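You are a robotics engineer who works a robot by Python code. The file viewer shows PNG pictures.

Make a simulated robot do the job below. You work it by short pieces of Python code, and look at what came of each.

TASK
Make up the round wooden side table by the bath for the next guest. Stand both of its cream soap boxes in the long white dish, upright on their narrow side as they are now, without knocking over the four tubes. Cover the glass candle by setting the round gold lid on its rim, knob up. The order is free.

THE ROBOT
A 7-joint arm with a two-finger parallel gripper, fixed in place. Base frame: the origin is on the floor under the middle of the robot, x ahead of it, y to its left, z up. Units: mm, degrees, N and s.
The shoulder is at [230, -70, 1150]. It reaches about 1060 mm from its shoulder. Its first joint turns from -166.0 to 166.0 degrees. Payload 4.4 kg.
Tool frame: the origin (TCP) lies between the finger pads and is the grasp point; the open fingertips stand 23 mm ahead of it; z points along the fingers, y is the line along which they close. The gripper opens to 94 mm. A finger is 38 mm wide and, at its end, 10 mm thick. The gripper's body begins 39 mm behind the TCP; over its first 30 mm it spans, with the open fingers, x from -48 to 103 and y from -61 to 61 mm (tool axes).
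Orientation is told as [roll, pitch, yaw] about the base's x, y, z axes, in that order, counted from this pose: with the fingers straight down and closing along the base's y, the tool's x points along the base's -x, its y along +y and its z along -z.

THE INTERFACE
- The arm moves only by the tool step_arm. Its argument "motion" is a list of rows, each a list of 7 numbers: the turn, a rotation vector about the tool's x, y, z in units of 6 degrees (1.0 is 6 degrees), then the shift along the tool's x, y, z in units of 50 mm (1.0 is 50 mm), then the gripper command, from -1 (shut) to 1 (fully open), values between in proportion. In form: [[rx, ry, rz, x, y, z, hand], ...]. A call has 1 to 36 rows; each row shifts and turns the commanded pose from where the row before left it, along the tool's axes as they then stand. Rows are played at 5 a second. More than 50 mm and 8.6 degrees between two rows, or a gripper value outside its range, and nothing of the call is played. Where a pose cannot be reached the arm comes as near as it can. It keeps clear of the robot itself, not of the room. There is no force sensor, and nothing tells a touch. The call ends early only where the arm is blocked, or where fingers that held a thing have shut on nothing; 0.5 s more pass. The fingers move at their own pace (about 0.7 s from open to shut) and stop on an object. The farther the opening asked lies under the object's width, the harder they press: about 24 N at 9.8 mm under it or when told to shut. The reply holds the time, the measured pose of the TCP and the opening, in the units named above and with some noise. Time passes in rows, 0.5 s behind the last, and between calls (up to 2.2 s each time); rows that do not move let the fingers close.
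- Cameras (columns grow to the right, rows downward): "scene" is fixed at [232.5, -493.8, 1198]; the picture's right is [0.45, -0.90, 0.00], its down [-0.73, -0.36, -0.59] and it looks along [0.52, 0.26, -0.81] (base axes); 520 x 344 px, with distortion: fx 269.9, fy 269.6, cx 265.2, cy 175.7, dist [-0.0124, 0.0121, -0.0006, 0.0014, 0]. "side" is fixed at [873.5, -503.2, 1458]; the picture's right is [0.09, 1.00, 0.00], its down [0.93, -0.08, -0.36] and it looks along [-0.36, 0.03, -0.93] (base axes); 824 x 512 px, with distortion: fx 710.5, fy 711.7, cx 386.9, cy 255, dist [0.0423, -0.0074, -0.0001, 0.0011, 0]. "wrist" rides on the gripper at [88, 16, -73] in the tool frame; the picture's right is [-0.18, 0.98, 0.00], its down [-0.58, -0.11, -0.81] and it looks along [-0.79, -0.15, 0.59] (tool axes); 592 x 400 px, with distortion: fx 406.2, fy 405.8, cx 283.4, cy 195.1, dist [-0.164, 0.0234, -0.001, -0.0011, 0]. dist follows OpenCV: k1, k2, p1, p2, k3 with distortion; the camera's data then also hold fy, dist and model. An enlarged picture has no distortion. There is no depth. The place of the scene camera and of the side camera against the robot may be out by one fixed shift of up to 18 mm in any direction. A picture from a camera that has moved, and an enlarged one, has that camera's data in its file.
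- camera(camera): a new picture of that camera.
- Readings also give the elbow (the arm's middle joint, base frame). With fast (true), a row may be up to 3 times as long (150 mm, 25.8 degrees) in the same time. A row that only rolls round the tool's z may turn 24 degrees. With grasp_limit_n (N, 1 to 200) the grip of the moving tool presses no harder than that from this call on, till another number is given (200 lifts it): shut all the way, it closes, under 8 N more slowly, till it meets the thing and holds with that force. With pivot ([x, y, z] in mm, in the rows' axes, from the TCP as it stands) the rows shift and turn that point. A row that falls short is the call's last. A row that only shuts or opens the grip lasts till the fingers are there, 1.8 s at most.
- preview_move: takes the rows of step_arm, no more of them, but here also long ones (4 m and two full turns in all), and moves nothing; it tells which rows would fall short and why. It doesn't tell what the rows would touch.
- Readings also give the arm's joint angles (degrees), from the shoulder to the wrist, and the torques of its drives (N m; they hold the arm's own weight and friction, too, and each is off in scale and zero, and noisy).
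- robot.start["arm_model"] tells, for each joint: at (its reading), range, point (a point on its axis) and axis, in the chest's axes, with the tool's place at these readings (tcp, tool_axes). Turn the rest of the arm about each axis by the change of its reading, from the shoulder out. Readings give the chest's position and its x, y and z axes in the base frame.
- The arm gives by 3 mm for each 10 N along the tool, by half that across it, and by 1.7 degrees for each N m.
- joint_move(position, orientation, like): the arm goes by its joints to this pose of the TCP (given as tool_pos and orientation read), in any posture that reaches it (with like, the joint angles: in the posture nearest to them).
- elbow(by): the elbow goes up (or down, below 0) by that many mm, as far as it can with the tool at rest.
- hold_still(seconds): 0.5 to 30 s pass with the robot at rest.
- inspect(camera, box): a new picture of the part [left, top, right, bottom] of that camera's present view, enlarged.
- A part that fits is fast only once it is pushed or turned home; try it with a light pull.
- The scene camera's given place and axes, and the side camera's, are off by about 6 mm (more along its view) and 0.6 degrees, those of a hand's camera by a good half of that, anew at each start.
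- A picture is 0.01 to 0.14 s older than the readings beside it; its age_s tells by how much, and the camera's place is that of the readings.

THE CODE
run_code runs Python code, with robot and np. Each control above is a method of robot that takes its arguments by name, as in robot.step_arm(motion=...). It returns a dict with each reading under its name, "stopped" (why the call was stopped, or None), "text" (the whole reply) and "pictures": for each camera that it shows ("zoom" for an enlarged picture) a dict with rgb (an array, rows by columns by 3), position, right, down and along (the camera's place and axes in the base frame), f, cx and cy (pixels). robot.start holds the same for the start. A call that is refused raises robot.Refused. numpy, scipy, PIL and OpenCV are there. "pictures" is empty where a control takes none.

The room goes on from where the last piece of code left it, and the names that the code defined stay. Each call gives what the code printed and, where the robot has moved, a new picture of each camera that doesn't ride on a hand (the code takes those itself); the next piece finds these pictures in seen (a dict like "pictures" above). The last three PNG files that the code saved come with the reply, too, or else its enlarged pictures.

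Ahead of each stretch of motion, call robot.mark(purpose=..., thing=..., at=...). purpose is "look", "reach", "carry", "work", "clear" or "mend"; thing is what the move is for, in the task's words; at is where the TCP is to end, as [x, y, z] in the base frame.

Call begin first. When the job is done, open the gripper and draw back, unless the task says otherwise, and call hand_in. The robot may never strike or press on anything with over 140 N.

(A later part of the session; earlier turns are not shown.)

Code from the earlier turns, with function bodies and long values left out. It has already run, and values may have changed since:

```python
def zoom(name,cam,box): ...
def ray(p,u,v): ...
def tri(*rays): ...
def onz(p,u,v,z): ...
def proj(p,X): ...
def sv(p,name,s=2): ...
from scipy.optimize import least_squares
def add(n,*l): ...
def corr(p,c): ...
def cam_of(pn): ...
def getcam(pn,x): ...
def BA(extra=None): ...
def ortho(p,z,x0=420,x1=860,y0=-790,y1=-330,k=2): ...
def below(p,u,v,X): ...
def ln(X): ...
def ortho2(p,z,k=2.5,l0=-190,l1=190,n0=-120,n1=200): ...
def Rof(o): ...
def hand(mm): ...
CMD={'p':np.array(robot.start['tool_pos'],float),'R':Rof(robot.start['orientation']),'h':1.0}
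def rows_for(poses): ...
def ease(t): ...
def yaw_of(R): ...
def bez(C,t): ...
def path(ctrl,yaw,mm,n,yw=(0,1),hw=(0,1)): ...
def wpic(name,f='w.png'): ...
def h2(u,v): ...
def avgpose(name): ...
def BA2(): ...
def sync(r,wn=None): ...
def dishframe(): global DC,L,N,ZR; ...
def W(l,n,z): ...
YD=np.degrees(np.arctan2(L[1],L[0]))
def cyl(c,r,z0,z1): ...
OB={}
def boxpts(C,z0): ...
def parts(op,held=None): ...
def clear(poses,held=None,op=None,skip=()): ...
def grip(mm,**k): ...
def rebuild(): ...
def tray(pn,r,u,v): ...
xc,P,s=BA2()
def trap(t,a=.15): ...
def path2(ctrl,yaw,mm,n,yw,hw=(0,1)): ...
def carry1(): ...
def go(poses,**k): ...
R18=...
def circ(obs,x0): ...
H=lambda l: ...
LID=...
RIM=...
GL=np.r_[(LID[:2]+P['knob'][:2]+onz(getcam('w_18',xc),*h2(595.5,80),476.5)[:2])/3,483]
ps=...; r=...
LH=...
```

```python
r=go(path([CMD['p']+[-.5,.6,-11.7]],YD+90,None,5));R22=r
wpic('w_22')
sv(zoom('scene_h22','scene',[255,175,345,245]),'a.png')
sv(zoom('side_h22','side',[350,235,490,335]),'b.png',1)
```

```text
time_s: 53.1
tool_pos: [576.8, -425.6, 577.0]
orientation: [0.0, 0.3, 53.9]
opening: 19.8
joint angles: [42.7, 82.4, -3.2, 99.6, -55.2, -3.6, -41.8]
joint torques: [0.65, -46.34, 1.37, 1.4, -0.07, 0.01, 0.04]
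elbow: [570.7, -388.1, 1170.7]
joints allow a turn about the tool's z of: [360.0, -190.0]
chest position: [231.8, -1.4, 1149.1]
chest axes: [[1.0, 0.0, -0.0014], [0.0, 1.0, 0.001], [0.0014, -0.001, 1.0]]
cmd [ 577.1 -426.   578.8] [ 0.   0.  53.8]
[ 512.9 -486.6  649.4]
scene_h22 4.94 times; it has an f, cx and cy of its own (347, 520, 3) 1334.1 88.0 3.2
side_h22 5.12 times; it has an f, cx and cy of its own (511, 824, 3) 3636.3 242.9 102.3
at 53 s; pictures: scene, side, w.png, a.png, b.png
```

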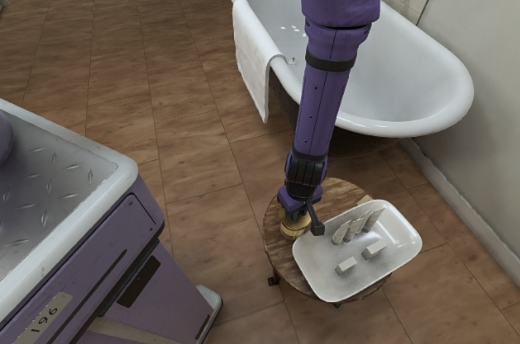

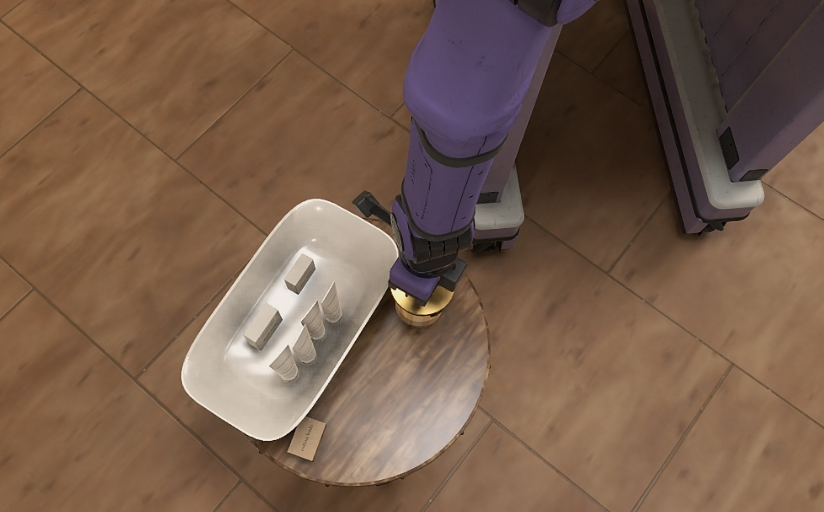

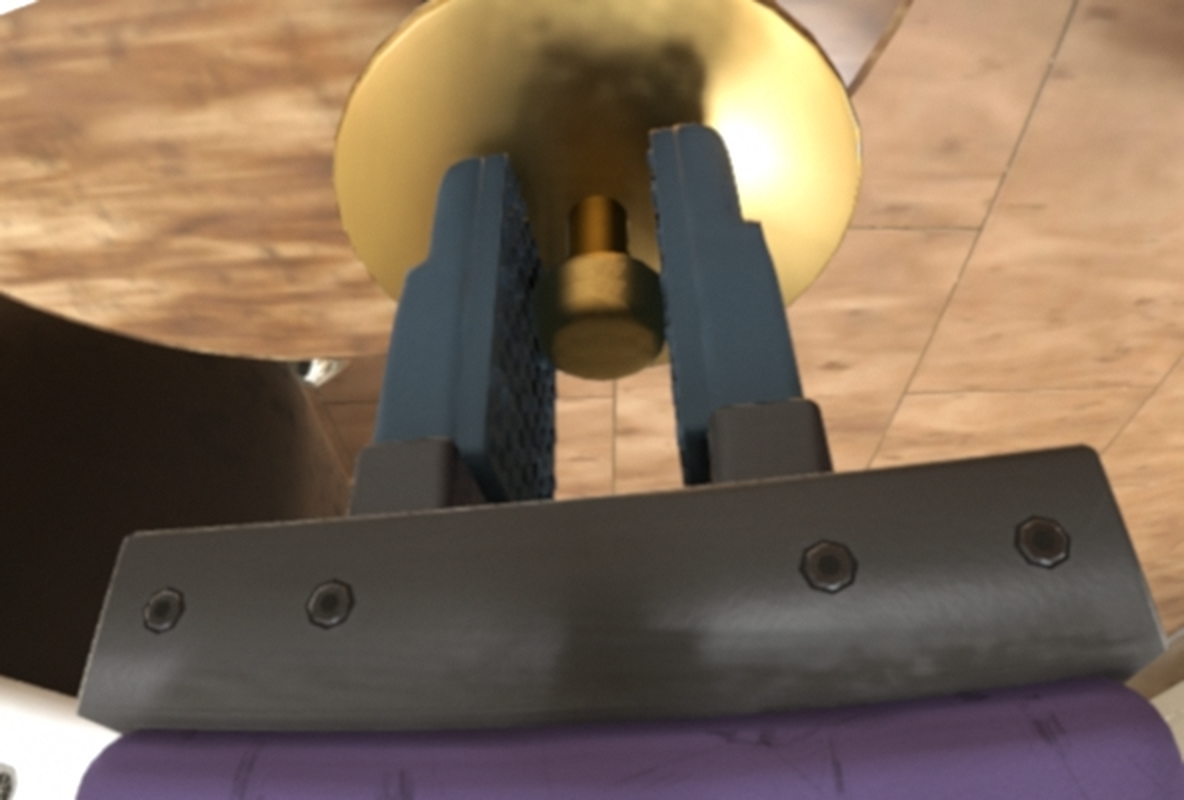

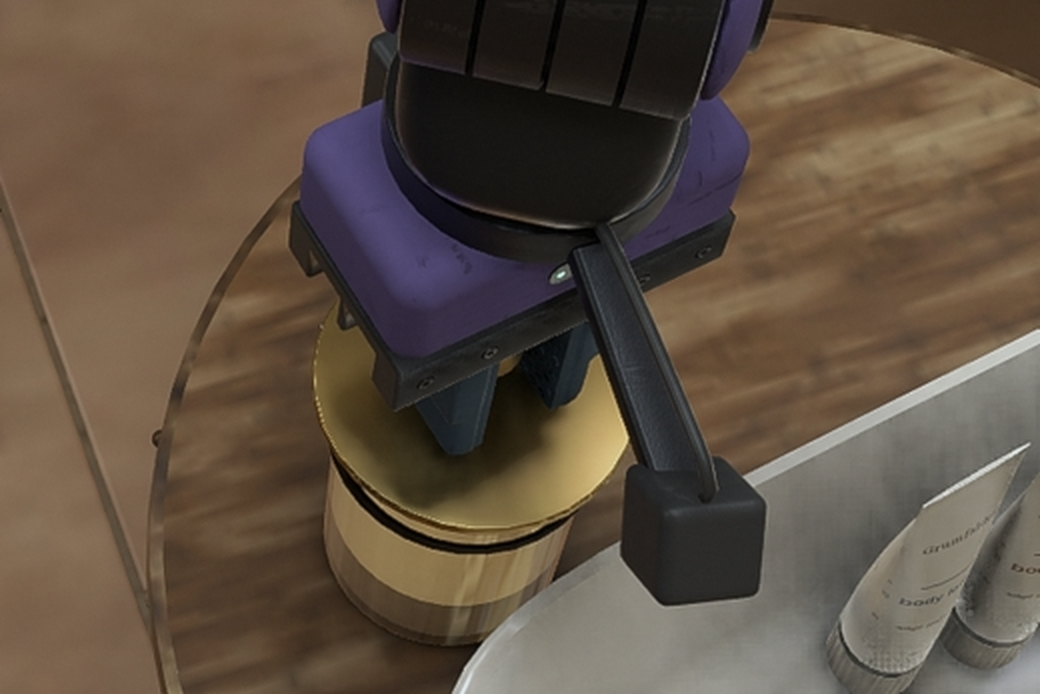

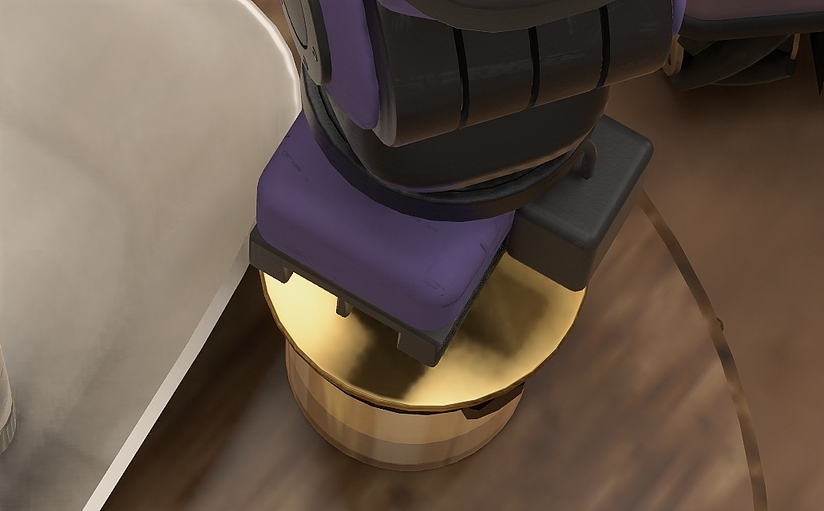

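```python
LH=circ({'side_h22':[(259,275),(282,337),(346,394),(425,412),(510,390),(565,336),(584,292)],'scene_h22':H([(313,378),(325,437),(395,508),(488,531),(572,511),(625,453)])},[578,-426,548,44]);print(LH-RIM)
assert abs(LH[2]-RIM[2])<2.5 and np.linalg.norm(LH[:2]-RIM[:2])<2.5
r=go([(CMD['p']+[0,0,-1],CMD['R'].copy(),-1.)])
robot.mark(purpose='clear',thing='round gold lid, resting on the candle',at=[577,-426,578])
r=grip(56)
wpic('w_23')
```

```text
[ 578.6 -426.4  546.3   43.5] [ 0.3  0.6  0.5  0.  -0.2 -0.6 -0.5  0.5  0.9  0.  -0.7 -0.3 -0.6]
[ 0.8 -0.2  0.   9.1]
time_s: 53.4
tool_pos: [576.9, -425.5, 577.0]
orientation: [0.1, 0.3, 53.9]
opening: 19.8
joint angles: [42.7, 82.4, -3.2, 99.6, -55.2, -3.5, -41.8]
joint torques: [0.03, -42.23, 1.82, 0.85, 0.02, -0.13, -0.05]
elbow: [570.7, -388.1, 1170.7]
joints allow a turn about the tool's z of: [360.0, -190.0]
chest position: [231.7, -1.3, 1149.1]
chest axes: [[1.0, 0.0, -0.0013], [0.0, 1.0, 0.001], [0.0013, -0.001, 1.0]]
cmd [ 577.1 -426.   577.8] [ 0.   0.  53.8]
time_s: 54.2
tool_pos: [577.7, -425.8, 576.6]
orientation: [0.1, 0.2, 53.9]
opening: 55.6
joint angles: [42.7, 82.5, -3.1, 99.4, -55.2, -3.4, -41.8]
joint torques: [0.67, -45.96, 1.07, 1.09, 0.06, -0.02, -0.01]
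elbow: [571.8, -391.0, 1168.0]
joints allow a turn about the tool's z of: [360.0, -190.0]
chest position: [231.8, -1.4, 1149.1]
chest axes: [[1.0, 0.0, -0.0014], [0.0, 1.0, 0.0011], [0.0014, -0.0011, 1.0]]
cmd [ 577.1 -426.   577.8] [ 0.   0.  53.8]
[ 514.  -485.4  648.5]
at 54 s; pictures: scene, side, w.png
```

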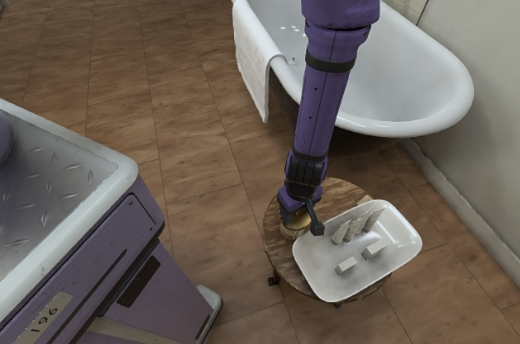

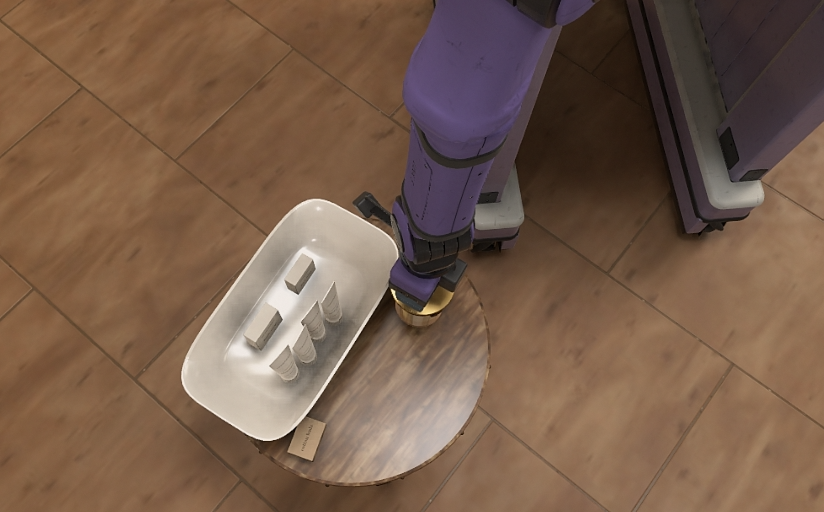

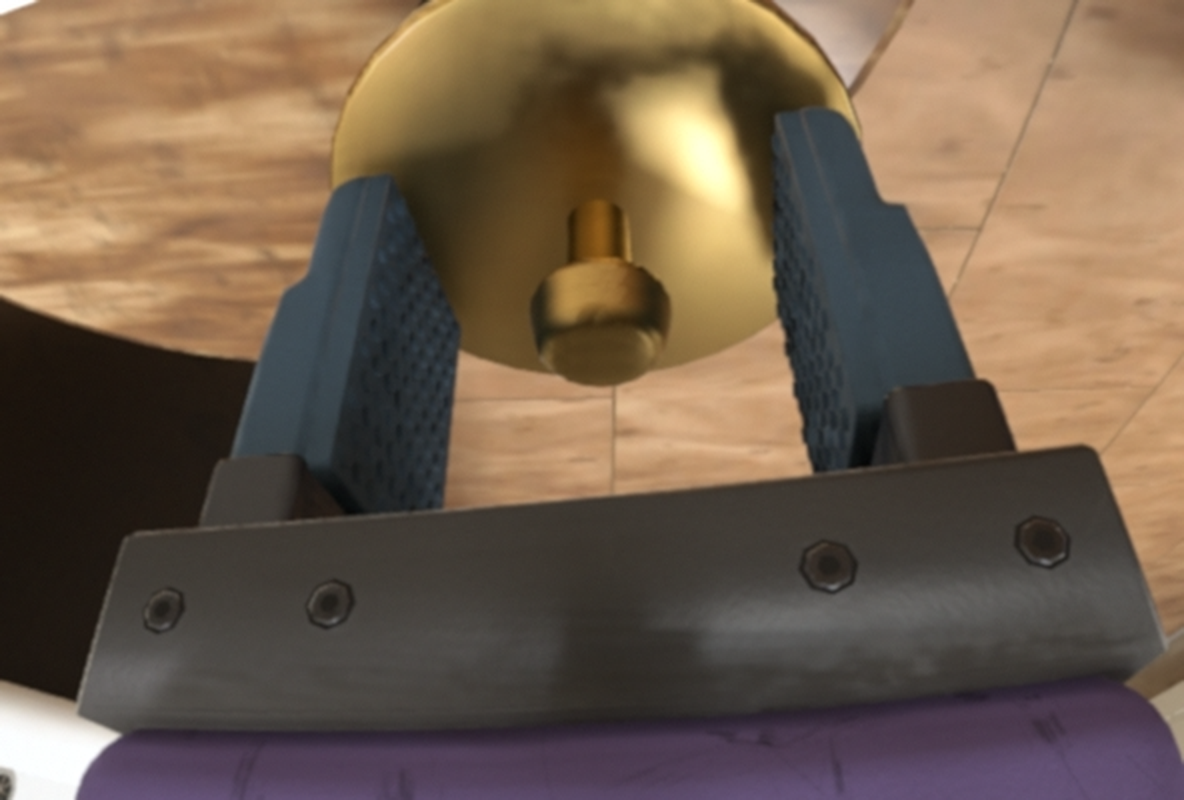

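```python
p0=CMD['p'];E=np.array([590,-290,740.])
robot.mark(purpose='clear',thing='round gold lid and the side table',at=E.tolist())
r=go(path([p0+[0,0,90],p0+[0,10,150],E],YD+90,94,11,hw=(.1,.5)))
sv(zoom('scene_f','scene',[258,185,428,305]),'a.png')
sv(zoom('side_f','side',[170,190,510,490]),'b.png',1)
sv(zoom('side_f2','side',[350,235,490,335]),'c.png',1)
```

```text
time_s: 57.0
tool_pos: [590.5, -291.9, 738.2]
orientation: [0.0, 0.0, 53.8]
opening: 93.8
joint angles: [23.8, 62.5, -8.3, 125.2, -44.5, -10.6, -37.4]
joint torques: [1.09, -39.47, -0.09, 1.97, -0.08, -0.03, 0.03]
elbow: [624.7, -250.9, 1328.9]
joints allow a turn about the tool's z of: [360.0, -200.0]
chest position: [231.8, -1.0, 1149.1]
chest axes: [[1.0, 0.0002, -0.0014], [-0.0002, 1.0, 0.0007], [0.0014, -0.0007, 1.0]]
cmd [ 590. -290.  740.] [ 0.   0.  53.8]
scene_f 2.88 times; it has an f, cx and cy of its own (347, 520, 3) 776.1 36.1 -26.7
side_f 1.71 times; it has an f, cx and cy of its own (511, 824, 3) 1216.5 491.9 111.0
side_f2 5.12 times; it has an f, cx and cy of its own (511, 824, 3) 3636.3 242.9 102.3
at 57 s; pictures: scene, side, a.png, b.png, c.png
```

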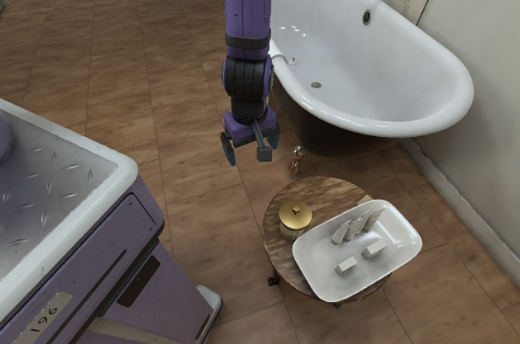

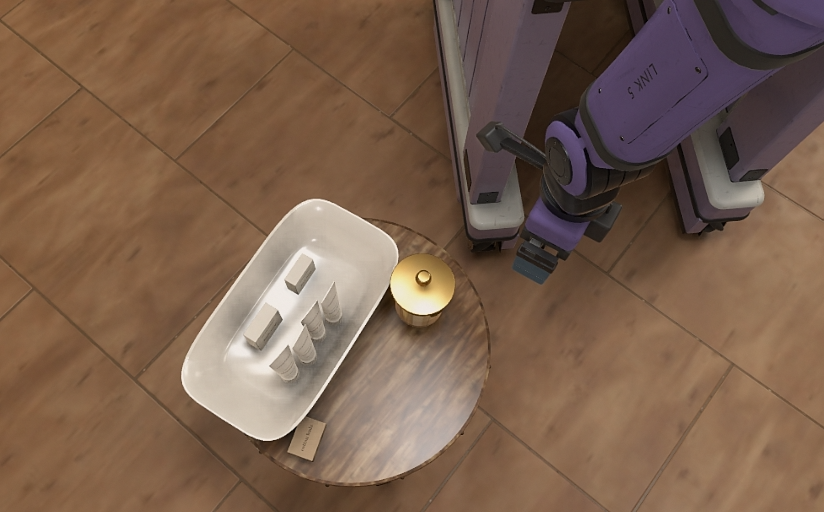

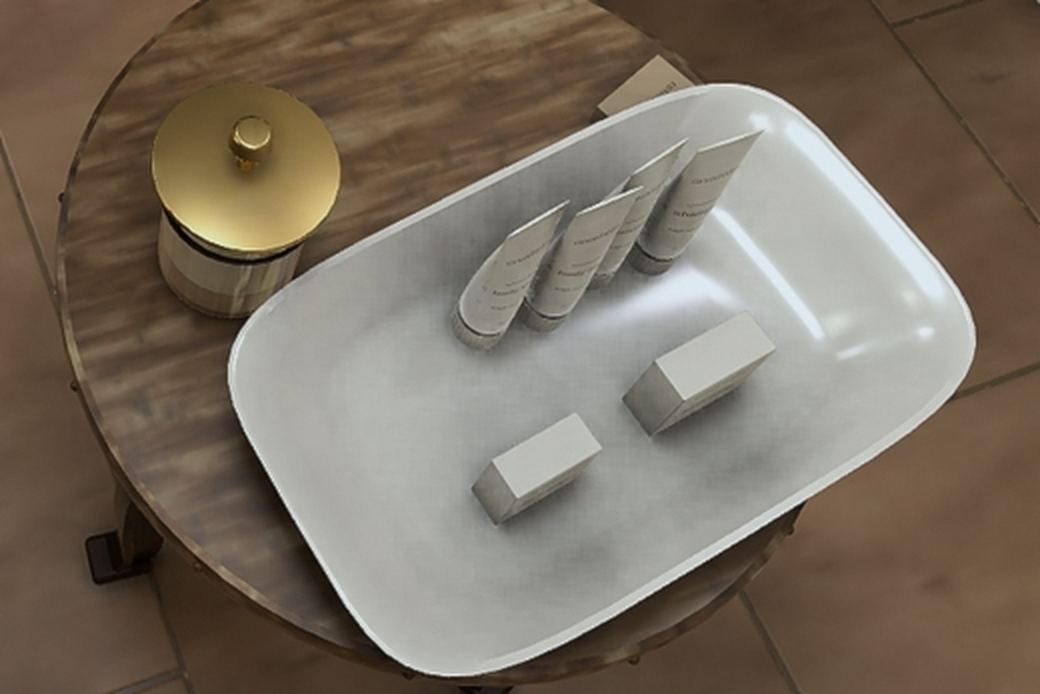

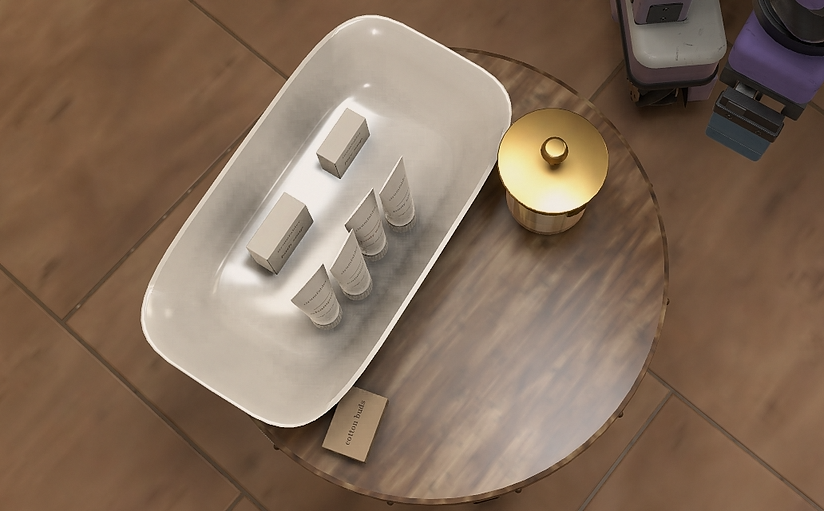

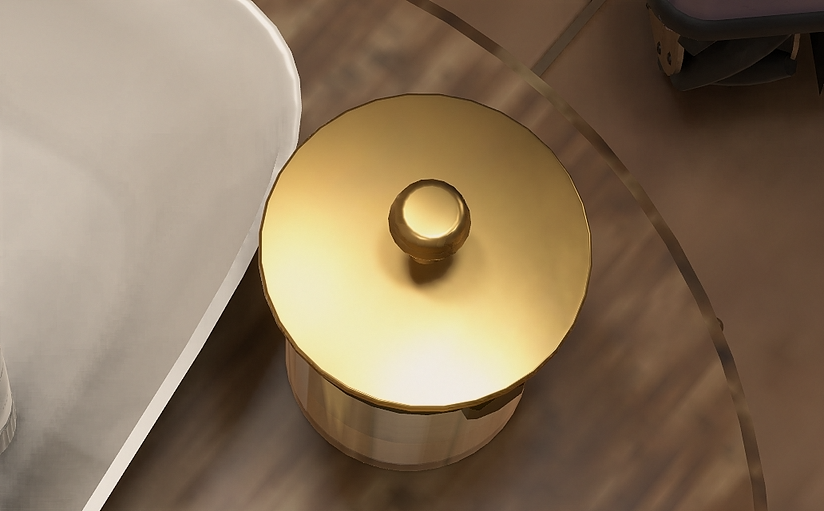

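Request:
hand_in()

```text
Handed in.
```

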